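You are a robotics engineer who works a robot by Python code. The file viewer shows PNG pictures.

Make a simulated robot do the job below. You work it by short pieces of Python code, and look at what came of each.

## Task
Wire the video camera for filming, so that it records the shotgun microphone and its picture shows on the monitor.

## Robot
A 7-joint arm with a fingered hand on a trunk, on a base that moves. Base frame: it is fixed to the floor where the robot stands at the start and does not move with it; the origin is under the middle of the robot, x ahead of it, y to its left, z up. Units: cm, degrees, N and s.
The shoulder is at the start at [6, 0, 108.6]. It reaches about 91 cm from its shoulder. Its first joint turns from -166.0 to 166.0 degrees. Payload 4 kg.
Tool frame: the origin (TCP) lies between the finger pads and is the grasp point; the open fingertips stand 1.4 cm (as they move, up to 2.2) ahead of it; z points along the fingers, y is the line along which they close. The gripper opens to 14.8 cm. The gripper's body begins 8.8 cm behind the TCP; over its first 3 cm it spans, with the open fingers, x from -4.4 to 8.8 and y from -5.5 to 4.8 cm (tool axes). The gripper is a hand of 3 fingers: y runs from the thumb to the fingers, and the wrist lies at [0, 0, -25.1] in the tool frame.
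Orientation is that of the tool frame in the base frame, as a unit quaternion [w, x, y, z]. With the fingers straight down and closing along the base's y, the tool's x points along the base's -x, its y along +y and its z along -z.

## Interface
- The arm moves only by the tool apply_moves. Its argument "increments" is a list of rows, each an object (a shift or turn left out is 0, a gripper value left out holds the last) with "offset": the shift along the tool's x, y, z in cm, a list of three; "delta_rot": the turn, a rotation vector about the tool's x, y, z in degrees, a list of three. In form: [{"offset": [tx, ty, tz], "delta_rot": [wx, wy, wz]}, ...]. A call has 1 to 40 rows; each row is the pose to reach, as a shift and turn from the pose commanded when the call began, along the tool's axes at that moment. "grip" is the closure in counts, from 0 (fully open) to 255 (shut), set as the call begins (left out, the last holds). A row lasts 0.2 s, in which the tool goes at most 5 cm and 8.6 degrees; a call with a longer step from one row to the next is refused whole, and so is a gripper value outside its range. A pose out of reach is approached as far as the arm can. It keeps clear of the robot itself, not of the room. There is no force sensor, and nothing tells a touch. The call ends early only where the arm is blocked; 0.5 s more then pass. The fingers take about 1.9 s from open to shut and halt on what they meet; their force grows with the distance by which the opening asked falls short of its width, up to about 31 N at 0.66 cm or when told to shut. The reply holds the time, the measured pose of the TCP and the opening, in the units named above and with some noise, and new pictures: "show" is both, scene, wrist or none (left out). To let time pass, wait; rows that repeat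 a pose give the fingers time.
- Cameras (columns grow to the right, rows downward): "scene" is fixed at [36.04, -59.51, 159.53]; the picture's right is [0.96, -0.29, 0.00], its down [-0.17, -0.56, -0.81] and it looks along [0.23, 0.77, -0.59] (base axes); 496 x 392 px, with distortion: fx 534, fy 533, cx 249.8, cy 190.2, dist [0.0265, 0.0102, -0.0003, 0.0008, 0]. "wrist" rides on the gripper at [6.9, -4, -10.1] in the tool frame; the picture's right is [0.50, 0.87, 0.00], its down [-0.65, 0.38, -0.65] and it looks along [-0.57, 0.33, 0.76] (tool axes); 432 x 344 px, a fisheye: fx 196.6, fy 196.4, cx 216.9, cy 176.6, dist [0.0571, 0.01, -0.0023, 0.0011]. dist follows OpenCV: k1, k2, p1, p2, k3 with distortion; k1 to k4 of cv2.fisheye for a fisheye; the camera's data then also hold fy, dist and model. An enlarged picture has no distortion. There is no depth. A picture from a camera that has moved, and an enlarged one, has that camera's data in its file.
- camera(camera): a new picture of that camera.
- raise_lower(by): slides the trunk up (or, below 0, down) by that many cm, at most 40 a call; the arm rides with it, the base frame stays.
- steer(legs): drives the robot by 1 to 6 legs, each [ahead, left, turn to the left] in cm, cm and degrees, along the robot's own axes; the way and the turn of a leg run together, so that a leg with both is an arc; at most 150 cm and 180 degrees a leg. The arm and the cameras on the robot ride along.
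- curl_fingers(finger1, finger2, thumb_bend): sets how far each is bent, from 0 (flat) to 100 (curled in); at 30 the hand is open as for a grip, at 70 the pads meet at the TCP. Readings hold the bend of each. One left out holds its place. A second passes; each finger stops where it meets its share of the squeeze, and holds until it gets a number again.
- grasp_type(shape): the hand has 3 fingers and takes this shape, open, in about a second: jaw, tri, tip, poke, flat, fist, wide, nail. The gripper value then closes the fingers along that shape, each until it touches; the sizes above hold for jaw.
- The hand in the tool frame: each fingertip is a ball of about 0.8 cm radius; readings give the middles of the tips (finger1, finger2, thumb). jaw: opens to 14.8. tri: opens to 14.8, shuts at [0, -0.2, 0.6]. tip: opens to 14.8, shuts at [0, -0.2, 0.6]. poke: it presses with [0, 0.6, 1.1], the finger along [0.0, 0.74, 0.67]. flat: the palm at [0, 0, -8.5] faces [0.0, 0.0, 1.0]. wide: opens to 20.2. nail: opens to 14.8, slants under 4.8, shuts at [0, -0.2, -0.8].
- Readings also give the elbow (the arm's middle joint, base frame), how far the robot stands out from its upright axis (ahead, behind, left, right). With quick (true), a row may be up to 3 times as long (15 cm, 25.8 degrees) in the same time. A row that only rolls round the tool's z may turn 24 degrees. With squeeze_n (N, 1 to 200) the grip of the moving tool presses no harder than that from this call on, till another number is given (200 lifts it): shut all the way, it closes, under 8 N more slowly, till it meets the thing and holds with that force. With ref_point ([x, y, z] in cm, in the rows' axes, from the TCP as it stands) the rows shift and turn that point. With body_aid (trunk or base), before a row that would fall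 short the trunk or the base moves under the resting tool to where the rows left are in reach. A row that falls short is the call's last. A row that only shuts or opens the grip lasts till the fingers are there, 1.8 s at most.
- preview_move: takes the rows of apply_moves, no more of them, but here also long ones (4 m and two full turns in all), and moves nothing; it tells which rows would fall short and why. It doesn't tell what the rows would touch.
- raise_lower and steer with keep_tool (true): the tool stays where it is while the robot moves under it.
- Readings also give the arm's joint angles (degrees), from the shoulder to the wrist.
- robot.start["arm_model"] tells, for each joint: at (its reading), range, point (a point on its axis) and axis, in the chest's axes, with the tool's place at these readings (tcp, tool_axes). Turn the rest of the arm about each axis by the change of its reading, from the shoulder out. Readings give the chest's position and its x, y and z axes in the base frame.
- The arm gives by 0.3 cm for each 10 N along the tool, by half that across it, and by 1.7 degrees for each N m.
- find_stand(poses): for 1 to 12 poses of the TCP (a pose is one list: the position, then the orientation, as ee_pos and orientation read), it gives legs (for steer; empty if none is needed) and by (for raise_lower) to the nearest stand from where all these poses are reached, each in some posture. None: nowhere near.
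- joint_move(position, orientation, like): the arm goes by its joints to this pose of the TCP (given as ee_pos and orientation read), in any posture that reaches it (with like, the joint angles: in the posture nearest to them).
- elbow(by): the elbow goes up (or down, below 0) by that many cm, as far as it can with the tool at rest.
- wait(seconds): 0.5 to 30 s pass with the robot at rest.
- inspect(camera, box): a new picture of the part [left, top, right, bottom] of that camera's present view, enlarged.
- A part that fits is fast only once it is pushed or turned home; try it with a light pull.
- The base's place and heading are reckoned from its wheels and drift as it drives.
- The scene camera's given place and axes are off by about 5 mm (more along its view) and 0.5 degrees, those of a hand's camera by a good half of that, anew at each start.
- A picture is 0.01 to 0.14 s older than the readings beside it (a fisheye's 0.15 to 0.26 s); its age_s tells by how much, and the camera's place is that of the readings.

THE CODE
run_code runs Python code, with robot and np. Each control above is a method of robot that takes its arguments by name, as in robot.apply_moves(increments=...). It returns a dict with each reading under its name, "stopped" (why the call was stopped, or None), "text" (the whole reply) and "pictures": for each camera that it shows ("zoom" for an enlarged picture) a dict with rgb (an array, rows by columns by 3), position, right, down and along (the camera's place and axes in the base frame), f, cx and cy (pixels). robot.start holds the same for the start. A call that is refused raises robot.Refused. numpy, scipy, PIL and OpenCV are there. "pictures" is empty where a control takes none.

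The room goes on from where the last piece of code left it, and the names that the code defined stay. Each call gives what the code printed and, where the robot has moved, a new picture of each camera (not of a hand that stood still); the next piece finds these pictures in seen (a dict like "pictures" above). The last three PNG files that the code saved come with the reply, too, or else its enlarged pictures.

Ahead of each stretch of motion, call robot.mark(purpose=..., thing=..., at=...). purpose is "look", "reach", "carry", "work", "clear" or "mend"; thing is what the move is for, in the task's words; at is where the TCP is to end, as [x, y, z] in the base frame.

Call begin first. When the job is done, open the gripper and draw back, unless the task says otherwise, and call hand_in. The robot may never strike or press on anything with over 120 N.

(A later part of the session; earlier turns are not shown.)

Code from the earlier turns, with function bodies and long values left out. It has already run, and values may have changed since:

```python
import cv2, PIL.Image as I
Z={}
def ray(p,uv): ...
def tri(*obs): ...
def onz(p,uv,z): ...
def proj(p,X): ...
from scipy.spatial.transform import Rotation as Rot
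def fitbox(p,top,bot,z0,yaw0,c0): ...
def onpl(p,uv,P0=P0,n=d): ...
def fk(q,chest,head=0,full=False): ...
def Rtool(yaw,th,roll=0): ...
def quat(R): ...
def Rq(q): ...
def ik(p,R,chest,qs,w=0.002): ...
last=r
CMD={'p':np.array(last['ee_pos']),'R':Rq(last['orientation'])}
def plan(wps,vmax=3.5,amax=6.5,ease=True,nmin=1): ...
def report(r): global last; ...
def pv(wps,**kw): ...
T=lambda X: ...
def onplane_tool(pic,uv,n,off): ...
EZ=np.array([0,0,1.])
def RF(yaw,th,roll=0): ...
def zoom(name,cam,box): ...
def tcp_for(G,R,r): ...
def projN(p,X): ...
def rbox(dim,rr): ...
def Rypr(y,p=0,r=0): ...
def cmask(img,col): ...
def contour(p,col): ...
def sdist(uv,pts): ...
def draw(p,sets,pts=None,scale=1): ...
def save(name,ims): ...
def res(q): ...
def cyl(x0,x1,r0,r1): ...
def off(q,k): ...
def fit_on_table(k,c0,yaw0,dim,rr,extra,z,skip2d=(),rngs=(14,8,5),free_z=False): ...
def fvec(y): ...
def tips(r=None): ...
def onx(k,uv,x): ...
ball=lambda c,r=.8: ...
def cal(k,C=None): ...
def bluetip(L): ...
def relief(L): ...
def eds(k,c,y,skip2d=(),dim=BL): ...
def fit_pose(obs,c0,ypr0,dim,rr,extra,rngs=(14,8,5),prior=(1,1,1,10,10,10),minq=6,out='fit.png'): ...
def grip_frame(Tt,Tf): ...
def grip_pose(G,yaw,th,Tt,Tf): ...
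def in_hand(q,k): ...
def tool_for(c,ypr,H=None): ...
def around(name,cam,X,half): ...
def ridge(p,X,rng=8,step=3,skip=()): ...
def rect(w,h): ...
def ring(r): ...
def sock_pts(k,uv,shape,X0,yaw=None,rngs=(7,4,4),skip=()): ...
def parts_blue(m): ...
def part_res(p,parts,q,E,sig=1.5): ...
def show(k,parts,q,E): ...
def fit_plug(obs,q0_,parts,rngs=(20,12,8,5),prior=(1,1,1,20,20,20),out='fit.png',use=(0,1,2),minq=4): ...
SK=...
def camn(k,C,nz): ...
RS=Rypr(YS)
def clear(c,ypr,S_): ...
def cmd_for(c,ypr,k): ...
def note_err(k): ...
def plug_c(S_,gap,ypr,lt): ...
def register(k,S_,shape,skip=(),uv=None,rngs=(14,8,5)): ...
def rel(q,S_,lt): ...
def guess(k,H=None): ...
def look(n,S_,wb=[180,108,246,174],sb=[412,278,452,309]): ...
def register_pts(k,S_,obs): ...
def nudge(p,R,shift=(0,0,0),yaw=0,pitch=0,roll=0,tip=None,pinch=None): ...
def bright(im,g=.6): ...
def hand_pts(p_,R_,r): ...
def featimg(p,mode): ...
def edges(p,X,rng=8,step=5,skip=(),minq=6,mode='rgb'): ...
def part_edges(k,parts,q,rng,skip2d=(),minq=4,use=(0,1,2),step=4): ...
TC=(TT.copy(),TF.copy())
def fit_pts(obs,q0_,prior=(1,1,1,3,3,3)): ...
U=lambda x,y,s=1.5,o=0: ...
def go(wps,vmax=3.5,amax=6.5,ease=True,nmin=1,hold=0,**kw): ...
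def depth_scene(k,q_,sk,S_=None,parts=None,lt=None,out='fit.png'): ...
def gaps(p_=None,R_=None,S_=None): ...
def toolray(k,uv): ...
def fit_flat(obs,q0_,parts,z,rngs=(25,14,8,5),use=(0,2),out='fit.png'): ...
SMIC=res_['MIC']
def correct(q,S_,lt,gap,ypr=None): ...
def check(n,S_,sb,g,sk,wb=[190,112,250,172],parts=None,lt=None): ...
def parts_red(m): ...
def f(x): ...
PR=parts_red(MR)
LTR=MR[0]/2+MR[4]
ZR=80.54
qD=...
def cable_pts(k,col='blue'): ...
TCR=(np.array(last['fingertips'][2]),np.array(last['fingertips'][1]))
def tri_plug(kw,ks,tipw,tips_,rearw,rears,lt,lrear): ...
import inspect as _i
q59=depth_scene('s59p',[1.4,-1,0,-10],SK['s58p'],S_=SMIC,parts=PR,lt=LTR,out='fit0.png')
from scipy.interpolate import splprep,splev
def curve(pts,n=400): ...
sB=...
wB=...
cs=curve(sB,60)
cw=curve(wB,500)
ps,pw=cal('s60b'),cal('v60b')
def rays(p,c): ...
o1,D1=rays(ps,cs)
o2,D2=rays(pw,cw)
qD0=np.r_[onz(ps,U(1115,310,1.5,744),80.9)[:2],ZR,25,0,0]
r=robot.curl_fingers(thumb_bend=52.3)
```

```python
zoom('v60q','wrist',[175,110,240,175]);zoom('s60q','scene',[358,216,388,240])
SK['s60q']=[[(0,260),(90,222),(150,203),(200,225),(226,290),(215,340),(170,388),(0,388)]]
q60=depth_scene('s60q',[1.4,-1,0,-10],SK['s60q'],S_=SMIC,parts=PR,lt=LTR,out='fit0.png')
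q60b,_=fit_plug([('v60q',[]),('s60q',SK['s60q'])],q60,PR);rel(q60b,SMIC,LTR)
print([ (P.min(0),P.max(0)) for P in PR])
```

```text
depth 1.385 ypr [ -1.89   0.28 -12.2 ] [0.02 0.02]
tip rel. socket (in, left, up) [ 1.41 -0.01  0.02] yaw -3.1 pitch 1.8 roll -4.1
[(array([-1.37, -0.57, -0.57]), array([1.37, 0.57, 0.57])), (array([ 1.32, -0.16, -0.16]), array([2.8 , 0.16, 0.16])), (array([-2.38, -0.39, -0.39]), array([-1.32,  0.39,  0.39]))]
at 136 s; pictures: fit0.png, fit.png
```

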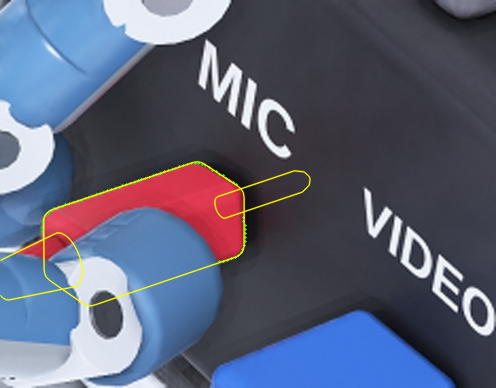

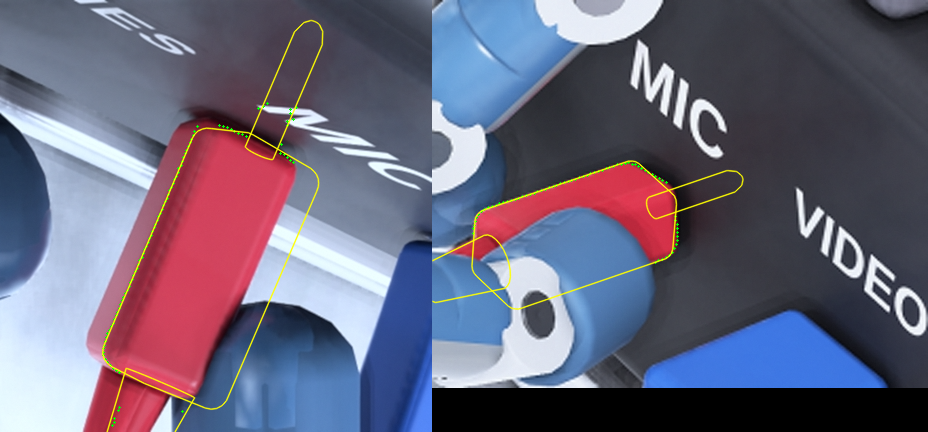

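```python
sk=[[tuple(np.array(U(x,y,1.5,744))) for x,y in [(1230,200),(1280,230),(1160,370),(1060,425),(950,445),(940,390),(1040,375),(1110,335),(1170,275)]]]
qD=fit_flat([('s60b',sk)],qD0,PR,ZR,use=(0,));print(qD)
ps=cal('s60a')
red=[(345,428),(325,447),(295,461),(255,466),(215,461),(170,446),(130,418),(95,385),(70,345),(63,305),(78,268),(110,232)]
for x,y in red: print(onz(ps,U(x,y),80.2).round(1),end=' ')
G=qD[:3]-fvec(qD[3])*5.0;G[2]=83.0
ph,Rh=grip_pose(G,qD[3],35,*TCR);print(ph)
p0,R0=CMD['p'].copy(),CMD['R'].copy()
from scipy.spatial.transform import Slerp
mid=lambda a,b,t:Slerp([0,1],Rot.from_matrix([a,b]))([t]).as_matrix()[0]
W1=[(p0+RS@[-.02,-.5,.05],R0),(p0+RS@[-.3,-.5,1.2],R0)]
W2=[(p0+RS@[-2.5,-.6,3.2],R0),(np.array([76.5,6.5,88.3]),mid(R0,Rh,.55)),(ph+[-.3,.5,2.2],Rh),(ph,Rh)]
pv(W1+W2)
```

```text
[78.07 -0.41 80.54 20.58  0.    0.  ]
[76.2 -0.6 80.2] [74.9 -1.3 80.2] [73.4 -1.6 80.2] [71.6 -1.4 80.2] [70.1 -0.6 80.2] [68.6  0.7 80.2] [67.6  2.7 80.2] [66.8  4.9 80.2] [66.6  7.4 80.2] [67.2  9.7 80.2] [68.7 11.7 80.2] [71.  13.5 80.2] [73.93 -3.59 83.32]
11 every row is in reach
fingertips at the last pose, as now bent (base frame): [[69.7, -3.9, 86.0], [74.0, -4.1, 83.2], [72.9, -0.5, 82.9]]
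at 136 s; pictures: scene, wrist, fit.png
```

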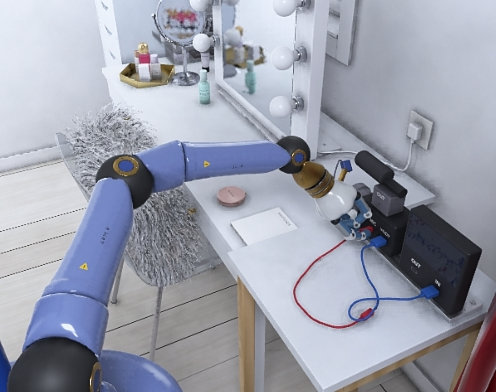

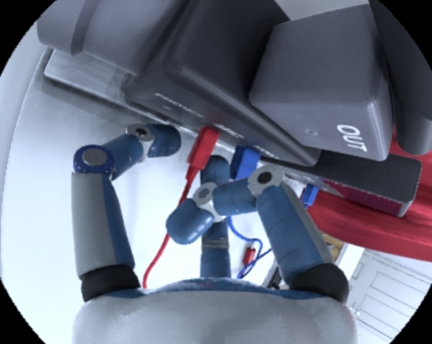

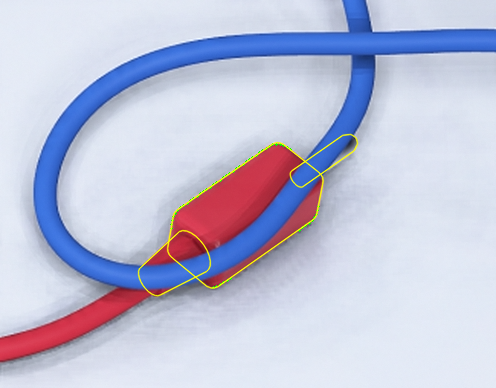

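```python
ph,Rh=grip_pose([72.5,-1.9,82.8],10,35,*TCR)
W2=[(p0+RS@[-2.5,-.6,3.2],R0),(np.array([76.5,6.5,88.3]),mid(R0,Rh,.55)),(ph+[-.2,.6,2.4],Rh),(ph,Rh)]
go(W1,vmax=.4)
robot.mark(purpose="reach",thing="red microphone cable, to draw its free plug from under the blue cable",at=[float(x) for x in ph])
go(W2,vmax=3.2,hold=3)
zoom('v61','wrist',[170,95,290,215]);zoom('s61','scene',[335,290,390,335]);zoom('s61m','scene',[358,216,388,240]);note_err('v61')
save('k.png',[cv2.resize(Z[k]['rgb'],None,fx=1.5,fy=1.5,interpolation=cv2.INTER_CUBIC) for k in ['v61','s61']])
q61m=depth_scene('s61m',[1.4,-1,0,-10],[],S_=SMIC,parts=PR,lt=LTR,out='fit0.png');print(tips())
```

```text
t 138.0 stopped None pos [85.71 16.09 86.68] err [ 0.08 -0.21  0.12] roterr [-0.06  0.03 -0.02] 
  q [-72.6, 71.8, -76.9, 74.6, 49.1, 44.9, 88.3] bend [100.0, 73.0, 41.0] tips [[-1.82, -0.96, -4.48], [-0.14, 0.16, 0.18], [-0.01, -3.24, 0.09]] w 3.95 chest [18.83, -12.04, 98.37]
t 141.0 stopped None pos [72.9  -3.46 83.25] err [ 0.13 -0.07  0.13] roterr [-0.12 -0.01 -0.36] 
  q [-50.6, 24.3, -42.1, 129.4, 111.0, 8.4, -14.3] bend [100.0, 73.0, 41.0] tips [[-1.82, -0.96, -4.48], [-0.14, 0.16, 0.18], [-0.03, -3.2, 0.15]] w 3.92 chest [18.79, -12.06, 98.62]
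depth 1.395 ypr [ -0.25  -0.09 -11.68] [0.01 0.01]
[[68.7  -2.95 85.78]
 [72.92 -3.64 83.04]
 [72.42 -0.33 82.79]]
at 141 s; pictures: scene, wrist, k.png, fit0.png
```

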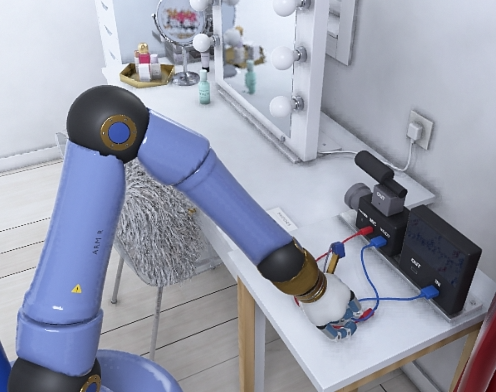

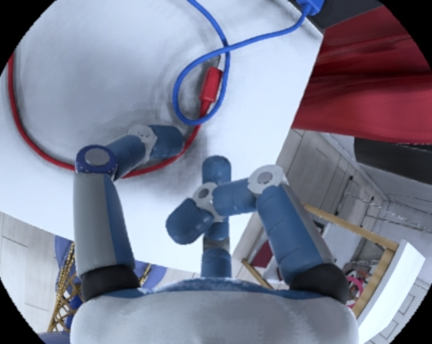

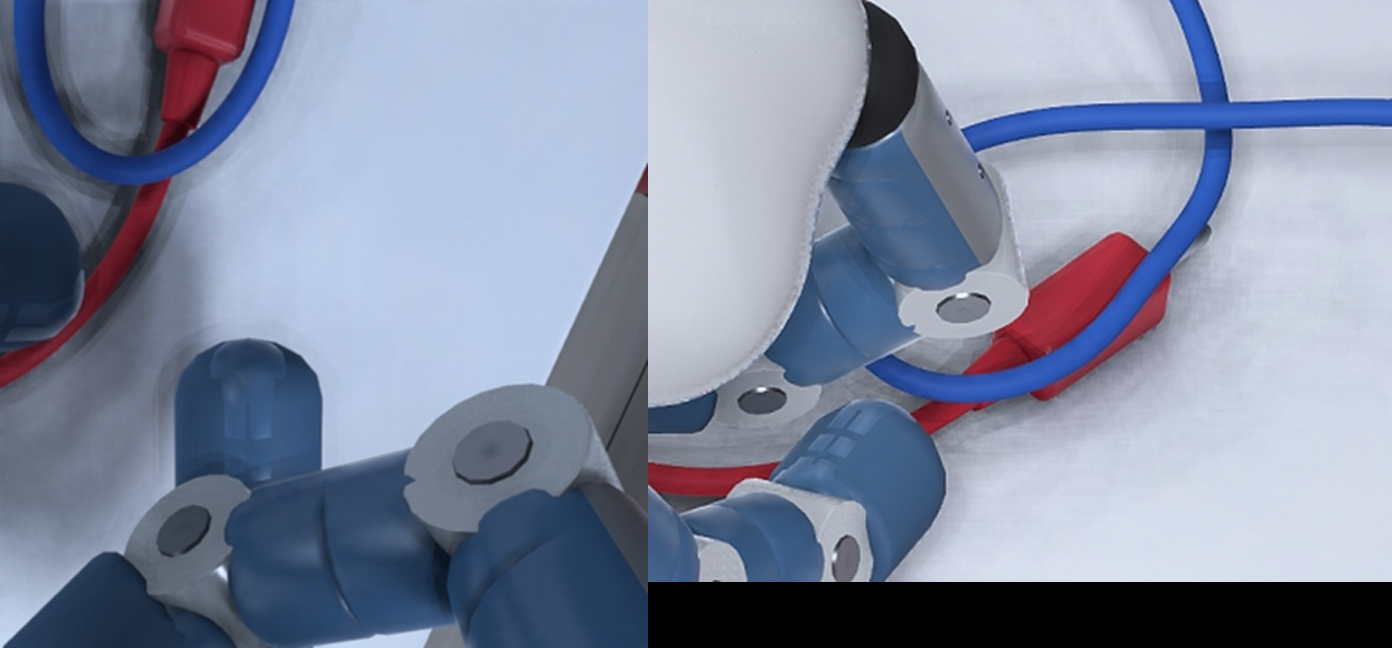

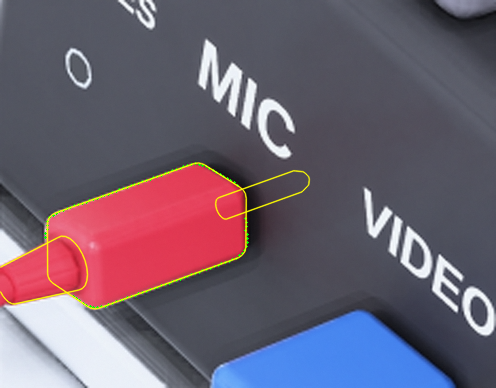

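```python
zoom('v61b','wrist',[110,50,250,190]);save('k.png',[cv2.resize(Z['v61b']['rgb'],None,fx=2,fy=2,interpolation=cv2.INTER_CUBIC)])
def match(ks,sp,kw,wp,n=14):
    cs=curve(sp,n);cw=curve(wp,500);ps,pw=cal(ks),cal(kw);o1,D1=rays(ps,cs);o2,D2=rays(pw,cw);out=[]
    for i,d1 in enumerate(D1):
        nn=np.cross(d1,D2);nn/=np.linalg.norm(nn,axis=1)[:,None];e=nn@(o2-o1);j=np.where(np.diff(np.sign(e)))[0]
        X=[tri((ps,cs[i]),(pw,cw[k]))[0].round(2).tolist() for k in j];print(i,X);out+=X
    return out
match('s60b',[U(x,y,1.5,744) for x,y in [(965,433),(920,452),(870,484),(810,509),(748,525)]],'v61',[U(x,y) for x,y in [(182,110),(168,150),(148,205),(120,260),(80,312),(40,348),(0,375)]],8);
qD2=fit_flat([('s60b',sk),('v61b',[])],qD,PR,ZR,use=(0,));print(qD2)
```

```text
0 [[75.76, -1.32, 80.45]]
1 [[75.3, -1.43, 80.53]]
2 [[74.89, -1.54, 80.5]]
3 [[74.48, -1.65, 80.45]]
4 [[74.08, -1.72, 80.42]]
5 [[73.66, -1.77, 80.42]]
6 [[73.25, -1.78, 80.42]]
7 [[72.86, -1.76, 80.4]]
[78.05 -0.42 80.54 20.45  0.    0.  ]
at 141 s; pictures: k.png, fit.png
```

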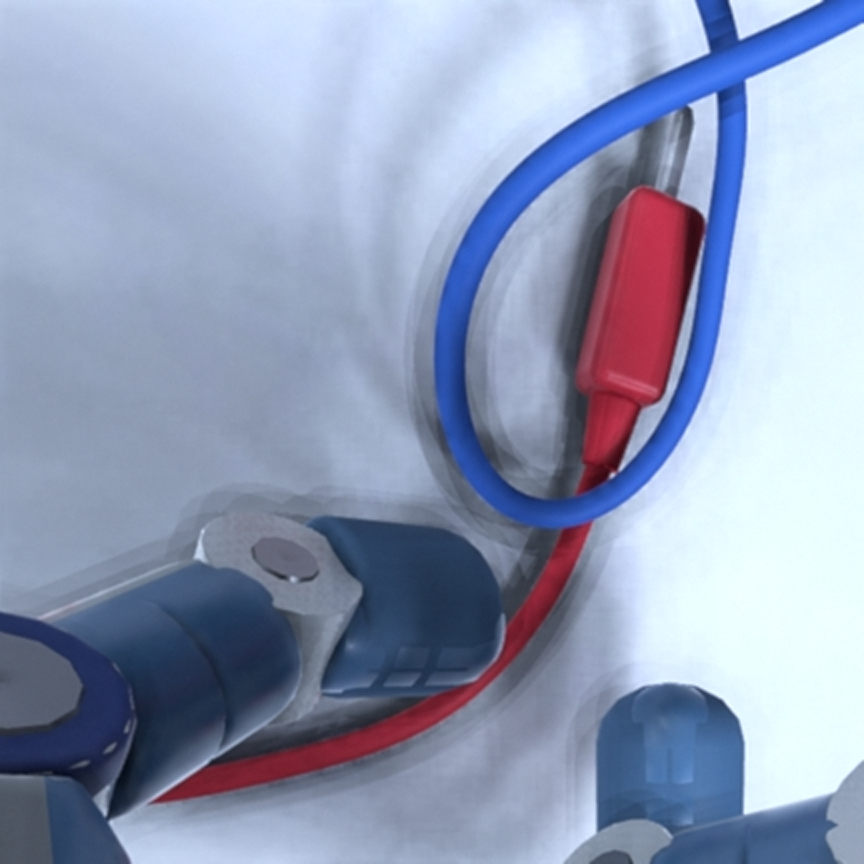

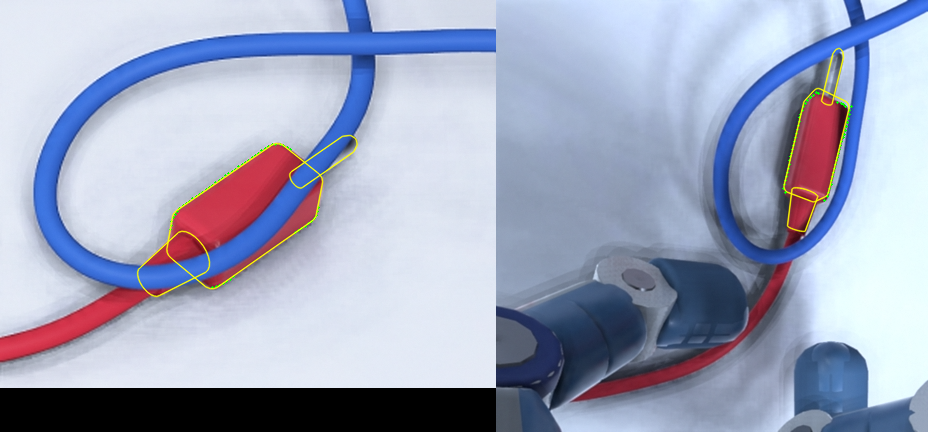

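```python
r=robot.curl_fingers(thumb_bend=58);report(r)
Tt=np.array(last['fingertips'][2]);Tf=np.array(last['fingertips'][1])
pg,Rg=grip_pose([73.45,-1.78,80.88],8,35,Tt+[0,0,-.05],Tf);ERR=np.array([.12,-.07,.12])
print(pg,np.degrees(Rot.from_matrix(Rg@CMD['R'].T).as_rotvec()))
robot.mark(purpose="reach",thing="red microphone cable, to draw its free plug from under the blue cable",at=[float(x) for x in pg])
go([(pg-ERR+[-.25,0,.9],Rg),(pg-ERR,Rg)],vmax=.7,hold=2)
print(tips())
zoom('v62','wrist',[170,110,260,200]);zoom('s62','scene',[335,295,385,335])
save('k.png',[cv2.resize(bright(Z[k]['rgb']),None,fx=1.5,fy=1.5,interpolation=cv2.INTER_CUBIC) for k in ['v62','s62']])
```

```text
t 141.9 stopped None pos [72.91 -3.45 83.24] err [ 0.14 -0.06  0.12] roterr [-0.12 -0.01 -0.36] 
  q [-50.6, 24.3, -42.1, 129.4, 110.9, 8.4, -14.3] bend [100.0, 73.0, 58.0] tips [[-1.82, -0.96, -4.48], [-0.14, 0.16, 0.18], [0.0, -2.34, -0.02]] w 3.55 chest [18.8, -12.06, 98.62]
[73.61 -2.84 81.09] [-0.89 -0.15 -2.76]
t 144.0 stopped None pos [73.59 -2.91 81.06] err [ 0.1  -0.14  0.09] roterr [ 0.06 -0.13 -0.23] 
  q [-55.7, 31.3, -46.2, 127.8, 118.6, 10.3, -14.7] bend [100.0, 73.0, 58.0] tips [[-1.82, -0.96, -4.48], [-0.23, 0.02, 0.2], [-0.01, -2.38, -0.22]] w 3.33 chest [18.79, -12.06, 98.62]
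[[69.41 -2.17 83.56]
 [73.52 -2.97 80.77]
 [73.16 -0.56 80.97]]
at 144 s; pictures: scene, wrist, k.png
```

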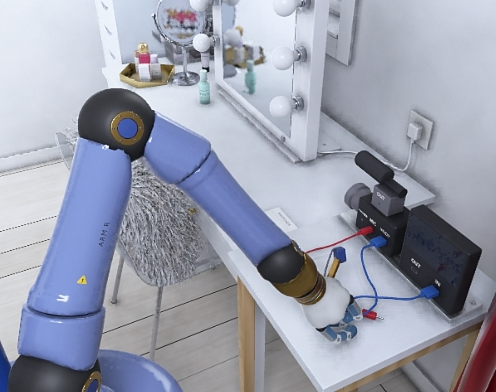

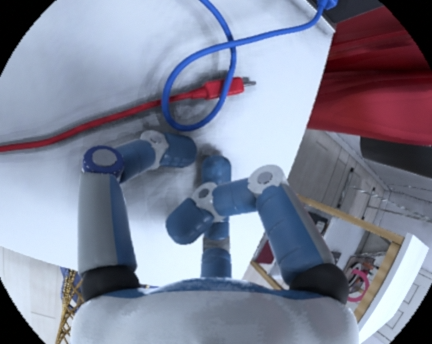

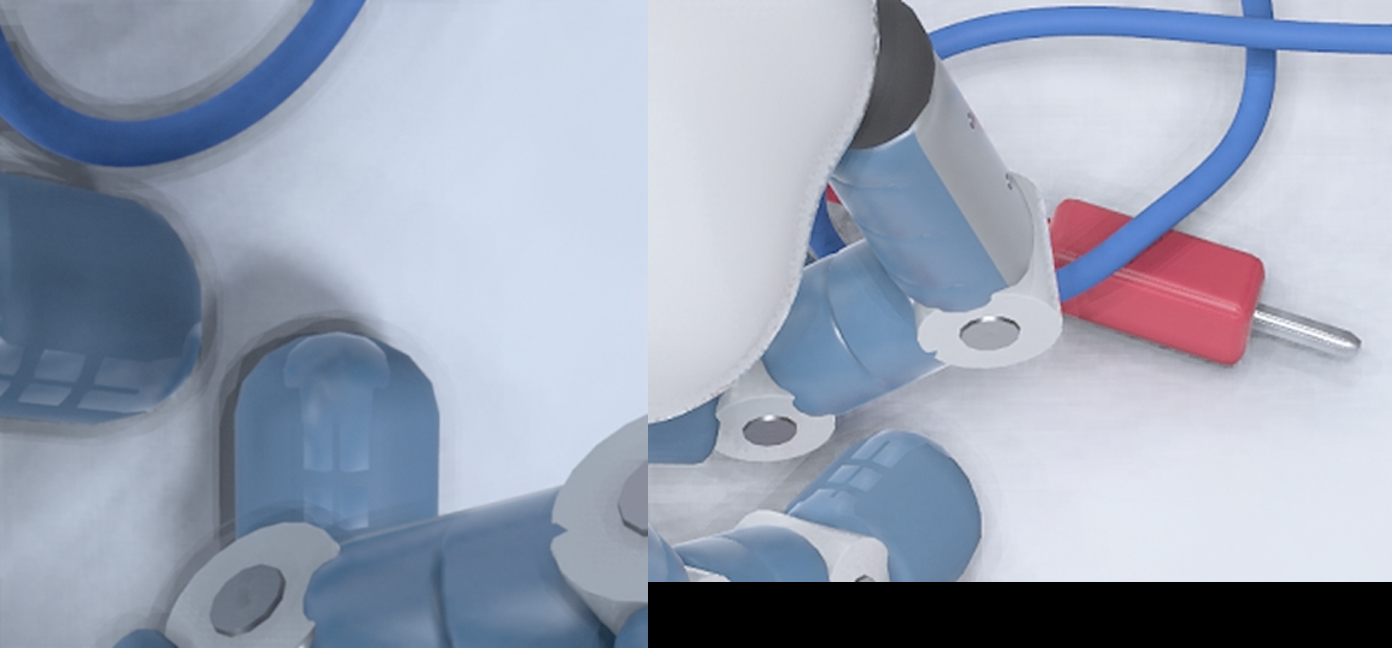

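```python
zoom('v63','wrist',[150,35,270,155]);zoom('v63w','wrist',[0,0,300,300]);zoom('s63','scene',[350,298,390,329]);zoom('s63w','scene',[270,215,450,355])
save('k.png',[cv2.resize(Z[k]['rgb'],None,fx=1.5,fy=1.5,interpolation=cv2.INTER_CUBIC) for k in ['v63','s63']])
save('k2.png',[cv2.resize(Z[k]['rgb'],None,fx=1.5,fy=1.5,interpolation=cv2.INTER_CUBIC) for k in ['v63w','s63w']])
```

```text
at 144 s; pictures: k.png, k2.png
```

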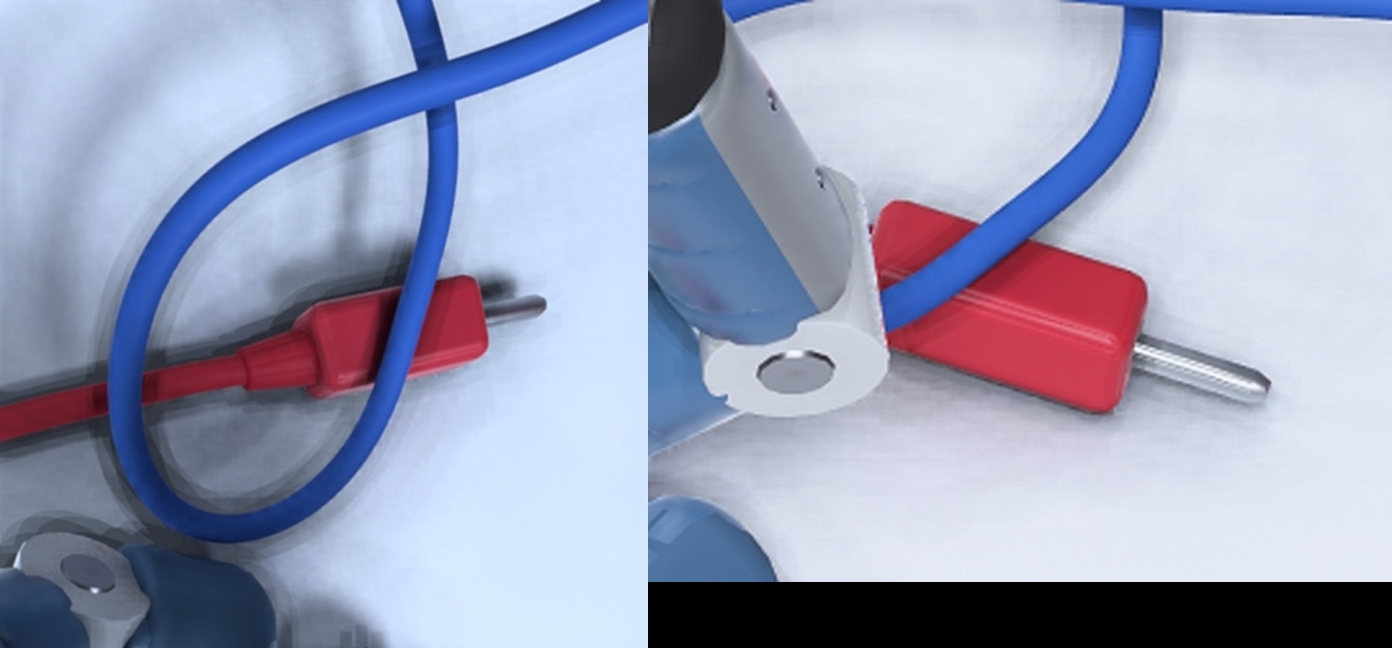

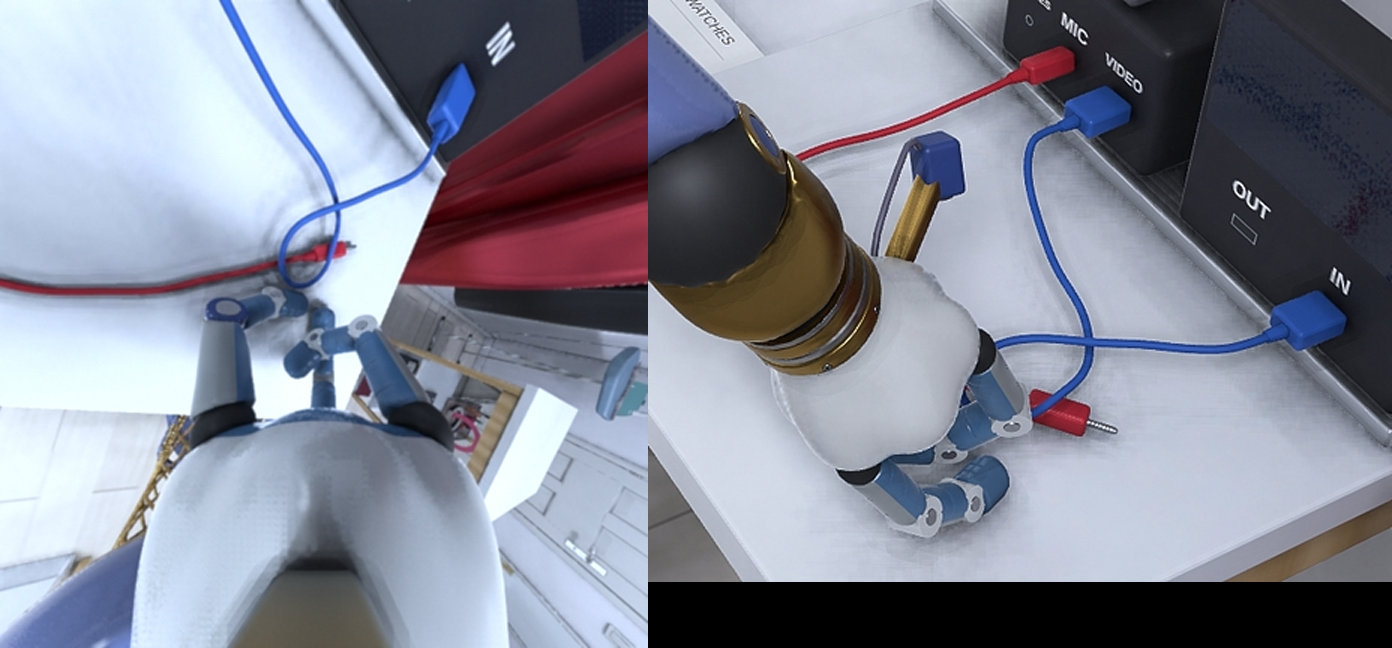

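```python
q0_=tri_plug('v63','s63',U(546,303),U(1271,388,1.5,648),U(487,316),U(1135,350,1.5,648),LTR,0)
qD3=fit_flat([('s63',[[tuple(U(x,y,1.5,648)) for x,y in [(648,150),(880,150),(880,255),(990,205),(1050,240),(900,350),(880,420),(648,420)]]]),('v63',[[tuple(U(x,y)) for x,y in [(400,260),(450,260),(405,400),(360,400)]]])],np.r_[q0_[:2],ZR,q0_[3],0,0],PR,ZR,use=(0,));print(q0_,qD3)
pw=cal('v63w')
for x,y in [(300,257),(280,262),(240,272),(200,282),(150,290),(100,292),(50,289),(0,281)]: print(onz(pw,U(x,y),80.25).round(1),end=' ')
print()
zoom('v63x','wrist',[0,60,160,220]);save('k.png',[Z['v63x']['rgb']])
ps=cal('s63w')
for x,y in [(800,158),(850,140),(900,125),(950,103),(1005,80)]: print([onz(ps,U(x,y,1.5,648),z).round(1) for z in (80.2,82,84)])
```

```text
tip [80.32 -2.43 80.71] [0.07, 0.07] rear [79.29 -1.63 80.84] [0.04, 0.04] len 1.308443550396691
[ 78.12  -0.73  81.   -37.64  -6.03] [ 78.31  -0.53  80.54 -35.74   0.     0.  ]
[76.4  1.2 80.2] [75.1  2.2 80.2] [72.8  4.1 80.2] [70.9  5.8 80.2] [69.   7.7 80.2] [67.8  9.4 80.2] [67.  10.9 80.2] [66.5 12.3 80.2] 
[array([73.8, 19.4, 80.2]), array([72.9, 17.6, 82. ]), array([72. , 15.6, 84. ])]
[array([76.9, 19.9, 80.2]), array([75.9, 18.1, 82. ]), array([74.9, 16.1, 84. ])]
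[array([79.9, 20.2, 80.2]), array([78.9, 18.4, 82. ]), array([77.8, 16.4, 84. ])]
[array([83.2, 21. , 80.2]), array([82.1, 19.2, 82. ]), array([80.9, 17.2, 84. ])]
[array([86.9, 21.9, 80.2]), array([85.8, 20. , 82. ]), array([84.5, 18. , 84. ])]
at 144 s; pictures: fit.png, k.png
```

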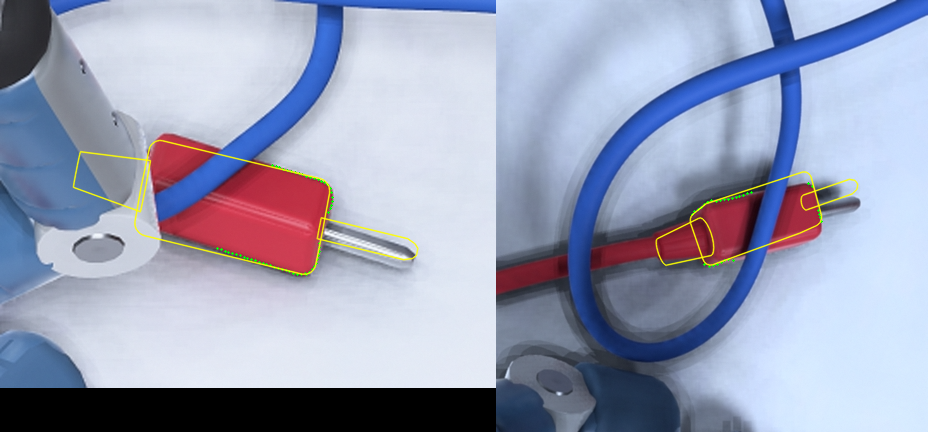

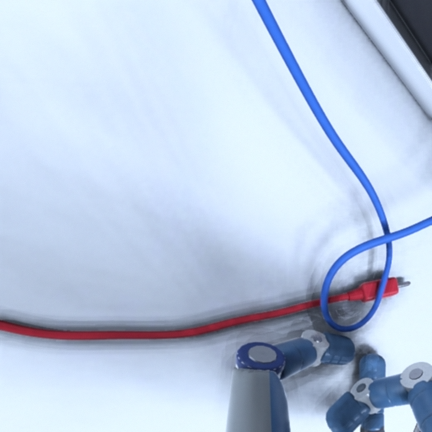

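```python
sks=[[tuple(U(x,y,1.5,648)) for x,y in [(648,150),(875,150),(880,255),(990,205),(1050,240),(900,350),(880,420),(648,420)]]]
skv=[[tuple(U(x,y)) for x,y in [(400,260),(450,260),(405,400),(360,400)]]]
qD4,_=fit_plug([('s63',sks),('v63',skv)],np.r_[q0_[:2],80.8,q0_[3],0,0],PR);print(qD4)
def gp(q,st,z,l=0):
    f=fvec(q[3]);G=q[:3]+f*st+np.cross(EZ,f)*l;G[2]=z;return grip_pose(G,q[3],35,*TCR)
pa,Ra=gp(qD4,-6.2,83.0,.2);pb,_=gp(qD4,-5.4,81.1,.2);pc,_=gp(qD4,-.65,80.95)
pv([(CMD['p']+[-.6,0,2.2],CMD['R']),(pa,Ra),(pb,Ra),(pc,Ra)])
```

```text
[ 78.23  -0.66  80.8  -41.69   0.07   1.99]
13 every row is in reach
fingertips at the last pose, as now bent (base frame): [[74.6, 2.2, 83.9], [76.7, -1.5, 81.1], [78.3, 0.4, 81.3]]
at 144 s; pictures: scene, wrist, fit.png
```

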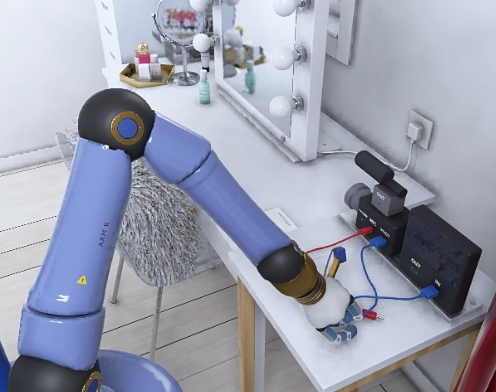

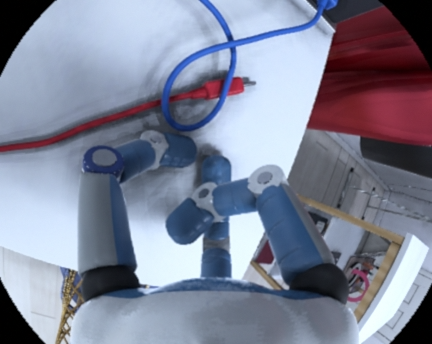

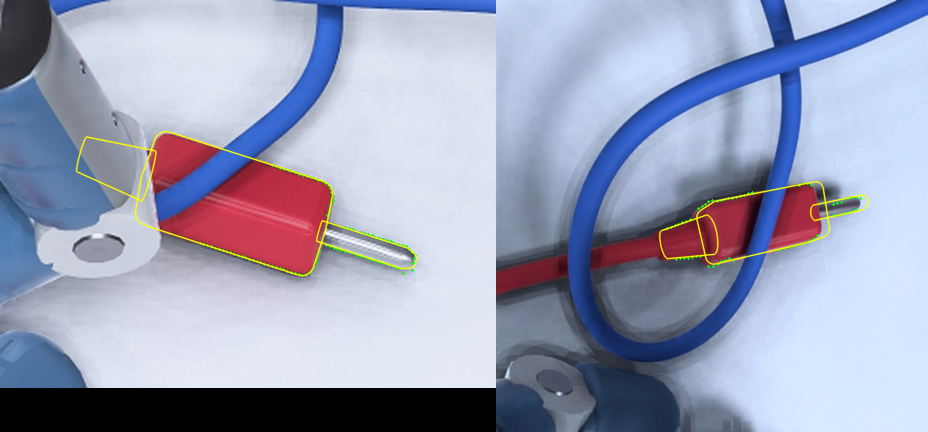

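```python
robot.mark(purpose="mend",thing="free plug of the red microphone cable, after its cord sprang aside",at=[float(x) for x in pa])
pa,Ra=gp(qD4,-6.0,82.4,.1)
go([(CMD['p']+[-.7,.2,1.6],mid(CMD['R'],Ra,.1)),(np.array([71.9,.6,83.6]),mid(CMD['R'],Ra,.6)),(pa-ERR,Ra)],vmax=1.6,amax=7)
r=robot.curl_fingers(thumb_bend=52.3);report(r);print(tips())
zoom('v64','wrist',[150,50,270,170]);zoom('s64','scene',[340,290,390,329]);note_err('v64')
save('k.png',[cv2.resize(Z[k]['rgb'],None,fx=1.5,fy=1.5,interpolation=cv2.INTER_CUBIC) for k in ['v64','s64']])
```

```text
t 146.5 stopped None pos [72.77  2.35 82.62] err [0.08 0.01 0.02] roterr [-0.21  0.09 -0.13] 
  q [-51.6, 35.8, -23.5, 104.2, 147.0, -42.3, 7.3] bend [100.0, 73.0, 58.0] tips [[-1.82, -0.96, -4.48], [-0.25, 0.22, 0.23], [-0.04, -2.42, -0.13]] w 3.46 chest [18.79, -12.06, 98.62]
t 147.4 stopped None pos [72.79  2.38 82.65] err [0.1  0.04 0.05] roterr [-0.14  0.17 -0.25] 
  q [-51.6, 35.8, -23.4, 104.0, 147.1, -42.4, 7.2] bend [100.0, 73.0, 42.0] tips [[-1.82, -0.96, -4.48], [-0.25, 0.22, 0.23], [-0.02, -3.2, -0.04]] w 3.89 chest [18.8, -12.05, 98.62]
[[70.58  5.99 85.18]
 [72.57  2.24 82.34]
 [74.88  4.78 82.35]]
at 147 s; pictures: scene, wrist, k.png
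```

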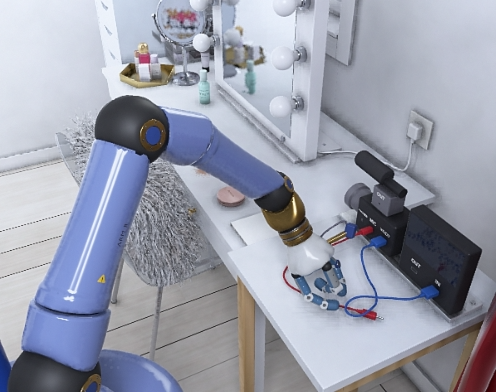

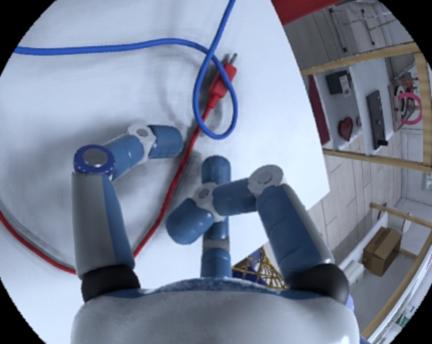

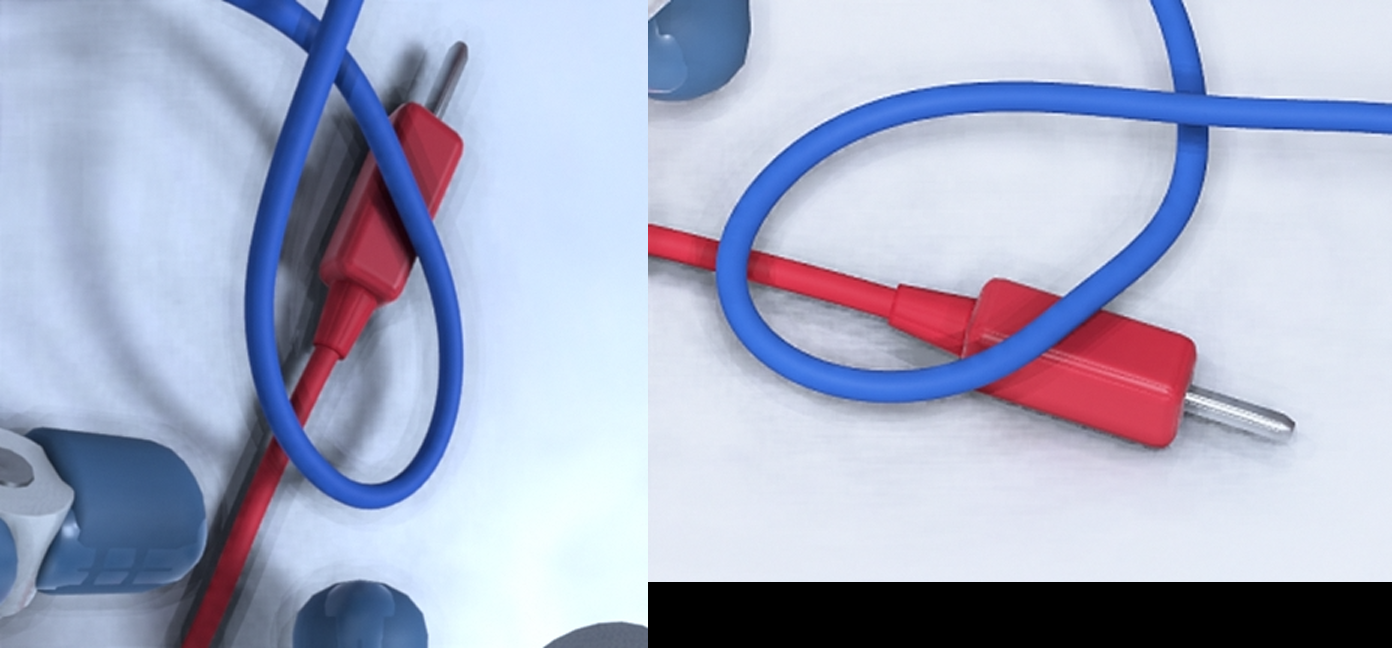

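```python
sks=[[tuple(U(x,y,1.5,648)) for x,y in [(950,350),(1060,285),(1120,310),(1000,405),(950,400)]]]
skv=[[tuple(U(x,y)) for x,y in [(355,120),(390,105),(445,215),(418,268),(385,200)]]]
qD5,_=fit_plug([('s64',sks),('v64',skv)],qD4,PR);print(qD5)
sB=[U(x,y,1.5,648) for x,y in [(1165,0),(1188,70),(1193,150),(1168,225),(1110,280),(1050,330),(980,372),(890,387),(800,366),(745,315),(735,250),(770,185),(840,135),(930,105),(1030,96),(1130,104),(1250,113),(1390,118)]]
wB=[U(x,y) for x,y in [(245,0),(300,25),(350,85),(395,165),(430,250),(448,340),(442,425),(410,480),(368,496),(320,475),(280,420),(260,330),(265,230),(290,140),(322,60),(345,0)]]
_=match('s64',sB,'v64',wB,24)
match('s64',[U(x,y,1.5,648) for x,y in [(890,303),(830,287),(770,268),(700,250),(650,239)]],'v64',[U(x,y) for x,y in [(332,345),(305,400),(272,465),(240,540),(215,600),(198,646)]],5);
```

```text
[ 78.28  -0.59  80.7  -41.48   0.26   4.  ]
0 []
1 []
2 []
3 [[80.25, 0.59, 81.95], [80.16, 0.47, 82.11]]
4 [[79.49, 0.04, 81.76], [79.85, 0.55, 81.11]]
5 [[78.58, -0.34, 81.67], [79.36, 0.77, 80.23]]
6 [[77.75, -0.63, 81.49], [78.83, 0.94, 79.42]]
7 [[76.9, -0.81, 81.31], [78.19, 1.1, 78.79]]
8 [[76.04, -0.78, 81.23], [77.41, 1.28, 78.51]]
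9 [[75.23, -0.53, 81.25], [76.53, 1.47, 78.61]]
10 [[74.57, -0.06, 81.32], [75.63, 1.62, 79.14]]
11 [[74.2, 0.64, 81.5], [74.82, 1.66, 80.2]]
12 [[74.22, 1.25, 82.03], [74.54, 1.78, 81.37]]
13 [[74.44, 1.21, 83.12], [75.09, 2.27, 81.8]]
14 [[74.96, 1.07, 83.91], [75.88, 2.55, 82.08]]
15 [[75.66, 0.96, 84.34], [76.7, 2.58, 82.34]]
16 [[76.5, 0.9, 84.47], [77.5, 2.42, 82.58]]
17 [[77.42, 0.89, 84.33], [78.24, 2.12, 82.81]]
18 [[78.42, 0.94, 83.94], [78.92, 1.68, 83.02]]
19 [[79.49, 1.06, 83.37], [79.57, 1.17, 83.22]]
20 []
21 []
22 []
23 []
0 [[76.46, 1.01, 80.7]]
1 [[75.88, 1.54, 80.62]]
2 [[75.32, 2.1, 80.58]]
3 [[74.72, 2.63, 80.51]]
4 [[74.11, 3.13, 80.43]]
at 147 s; pictures: fit.png
```

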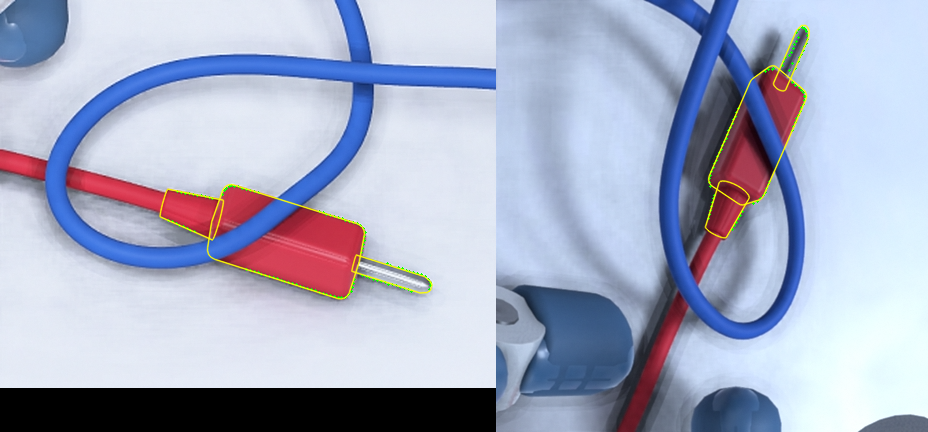

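```python
ERR=np.array([.1,.0,.05])
pb,Rb=gp(qD5,-5.5,81.1,.1);pc,_=gp(qD5,-1.5,81.0,-.1)
robot.mark(purpose="reach",thing="free plug of the red microphone cable",at=[float(x) for x in gp(qD5,-.65,80.92)[0]])
go([(pb-ERR,Rb),(gp(qD5,-4.5,81.02,0)[0]-ERR,Rb),(pc-ERR,Rb)],vmax=.6,hold=3);print(tips())
zoom('v65','wrist',[155,85,265,195]);zoom('s65','scene',[345,290,395,329]);note_err('v65')
save('k.png',[cv2.resize(bright(Z[k]['rgb']),None,fx=1.5,fy=1.5,interpolation=cv2.INTER_CUBIC) for k in ['v65','s65']])
```

```text
t 150.3 stopped None pos [76.   -0.88 81.51] err [ 0.   -0.07  0.24] roterr [-0.14  0.17 -0.47] 
  q [-43.0, 38.1, -19.7, 101.2, 143.8, -40.1, 5.6] bend [100.0, 73.0, 42.0] tips [[-1.82, -0.96, -4.48], [-0.3, 0.2, 0.17], [-0.02, -3.2, -0.04]] w 3.89 chest [18.8, -12.06, 98.6]
[[73.79  2.73 84.04]
 [75.74 -0.95 81.22]
 [78.09  1.52 81.21]]
at 150 s; pictures: scene, wrist, k.png
```

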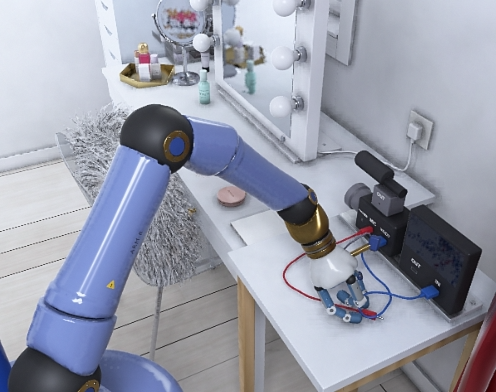

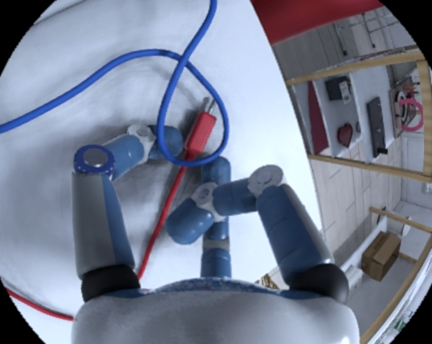

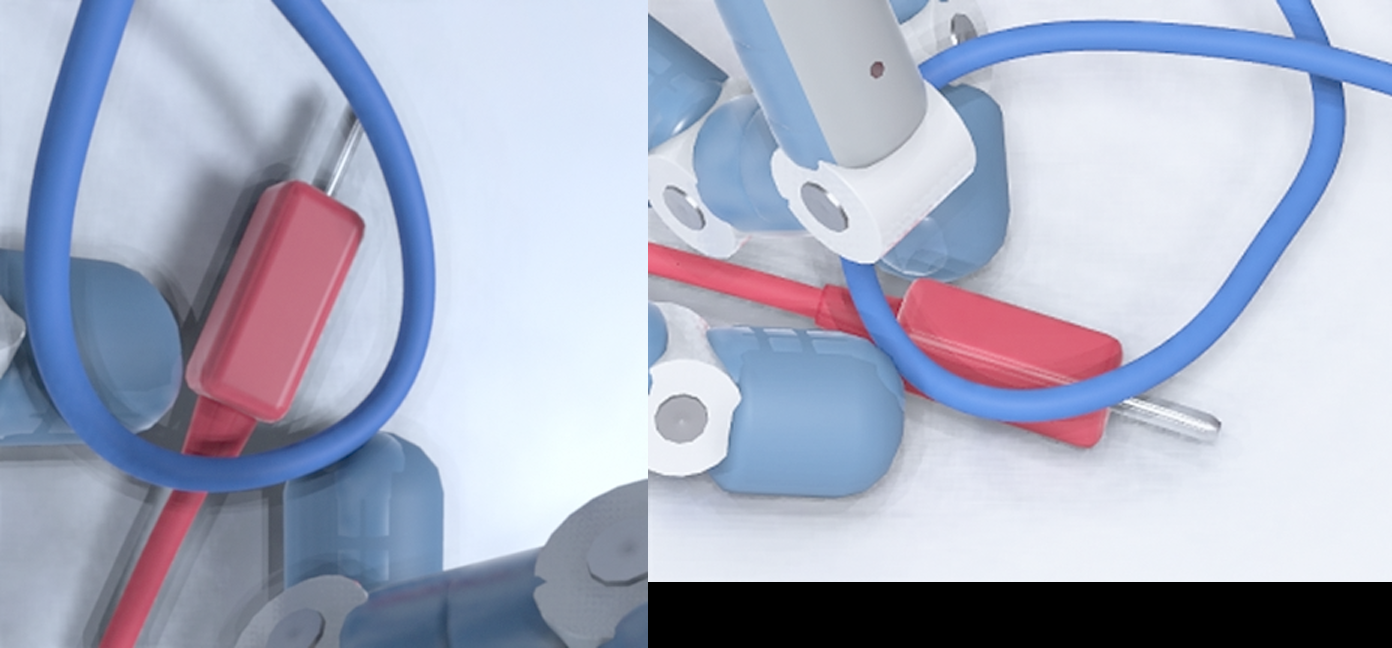

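```python
sks=[[tuple(U(x,y,1.5,648)) for x,y in [(830,260),(885,260),(915,335),(960,375),(1040,380),(1120,360),(1130,395),(1040,430),(950,420),(890,400),(820,330)]]]
skv=[[tuple(U(x,y)) for x,y in [(160,440),(270,440),(270,500),(160,500)]],[tuple(U(x,y)) for x,y in [(335,80),(390,80),(390,135),(350,135)]]]
g=tri_plug('v65','s65',U(333,192),U(1112,402,1.5,648),U(190,365),U(908,282,1.5,648),1,0)
qD6,_=fit_plug([('s65',sks),('v65',skv)],qD5,PR);print(qD6);print((tips()-qD6[:3])@Rypr(qD6[3],0,0))
qD6f=fit_flat([('s65',sks),('v65',skv)],qD6,PR,ZR,out=None);print(qD6f)
```

```text
tip [79.29 -1.63 80.74] [0.01, 0.01] rear [77.74  0.78 80.89] [0.11, 0.11] len 2.8696621053927536
[ 78.23  -0.54  80.69 -41.19   0.38   1.89]
[[-5.49 -0.46  3.35]
 [-1.6  -1.95  0.53]
 [-1.45  1.46  0.52]]
[ 78.22  -0.58  80.54 -41.31   0.     0.  ]
at 150 s; pictures: fit.png
```

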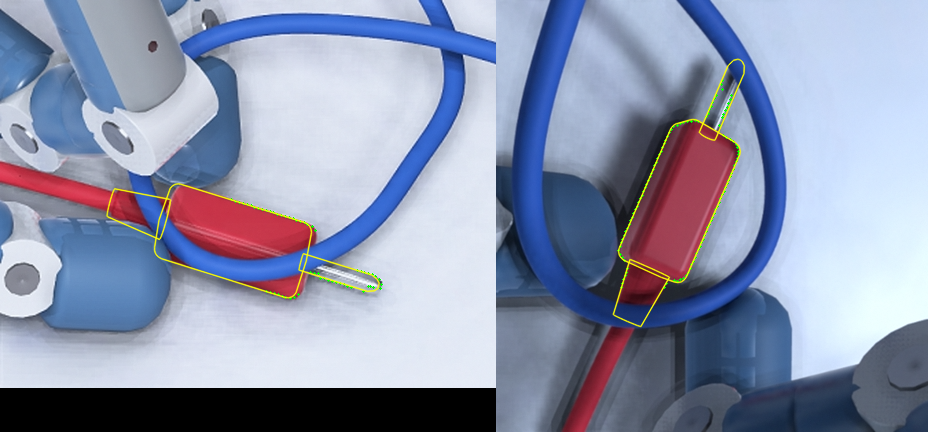

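```python
Rf=Rypr(qD6[3],0,0)
go([(CMD['p']+Rf@[.86,.42,-.26],CMD['R'])],vmax=.35,hold=2);print((tips()-qD6[:3])@Rf)
zoom('v66','wrist',[165,105,255,195]);zoom('s66','scene',[345,290,395,329])
save('k.png',[cv2.resize(bright(Z[k]['rgb']),None,fx=1.5,fy=1.5,interpolation=cv2.INTER_CUBIC) for k in ['v66','s66']])
```

```text
t 151.8 stopped None pos [76.98 -1.13 81.05] err [ 0.06 -0.07  0.04] roterr [-0.14  0.17 -0.47] 
  q [-41.6, 39.3, -19.2, 99.5, 144.0, -40.1, 4.6] bend [100.0, 73.0, 53.0] tips [[-1.82, -0.96, -4.48], [-0.18, 0.18, 0.19], [0.08, -2.97, -0.28]] w 3.46 chest [18.8, -12.06, 98.6]
[[-4.59  0.    2.89]
 [-0.59 -1.47  0.12]
 [-0.61  1.72  0.33]]
at 152 s; pictures: scene, wrist, k.png
```

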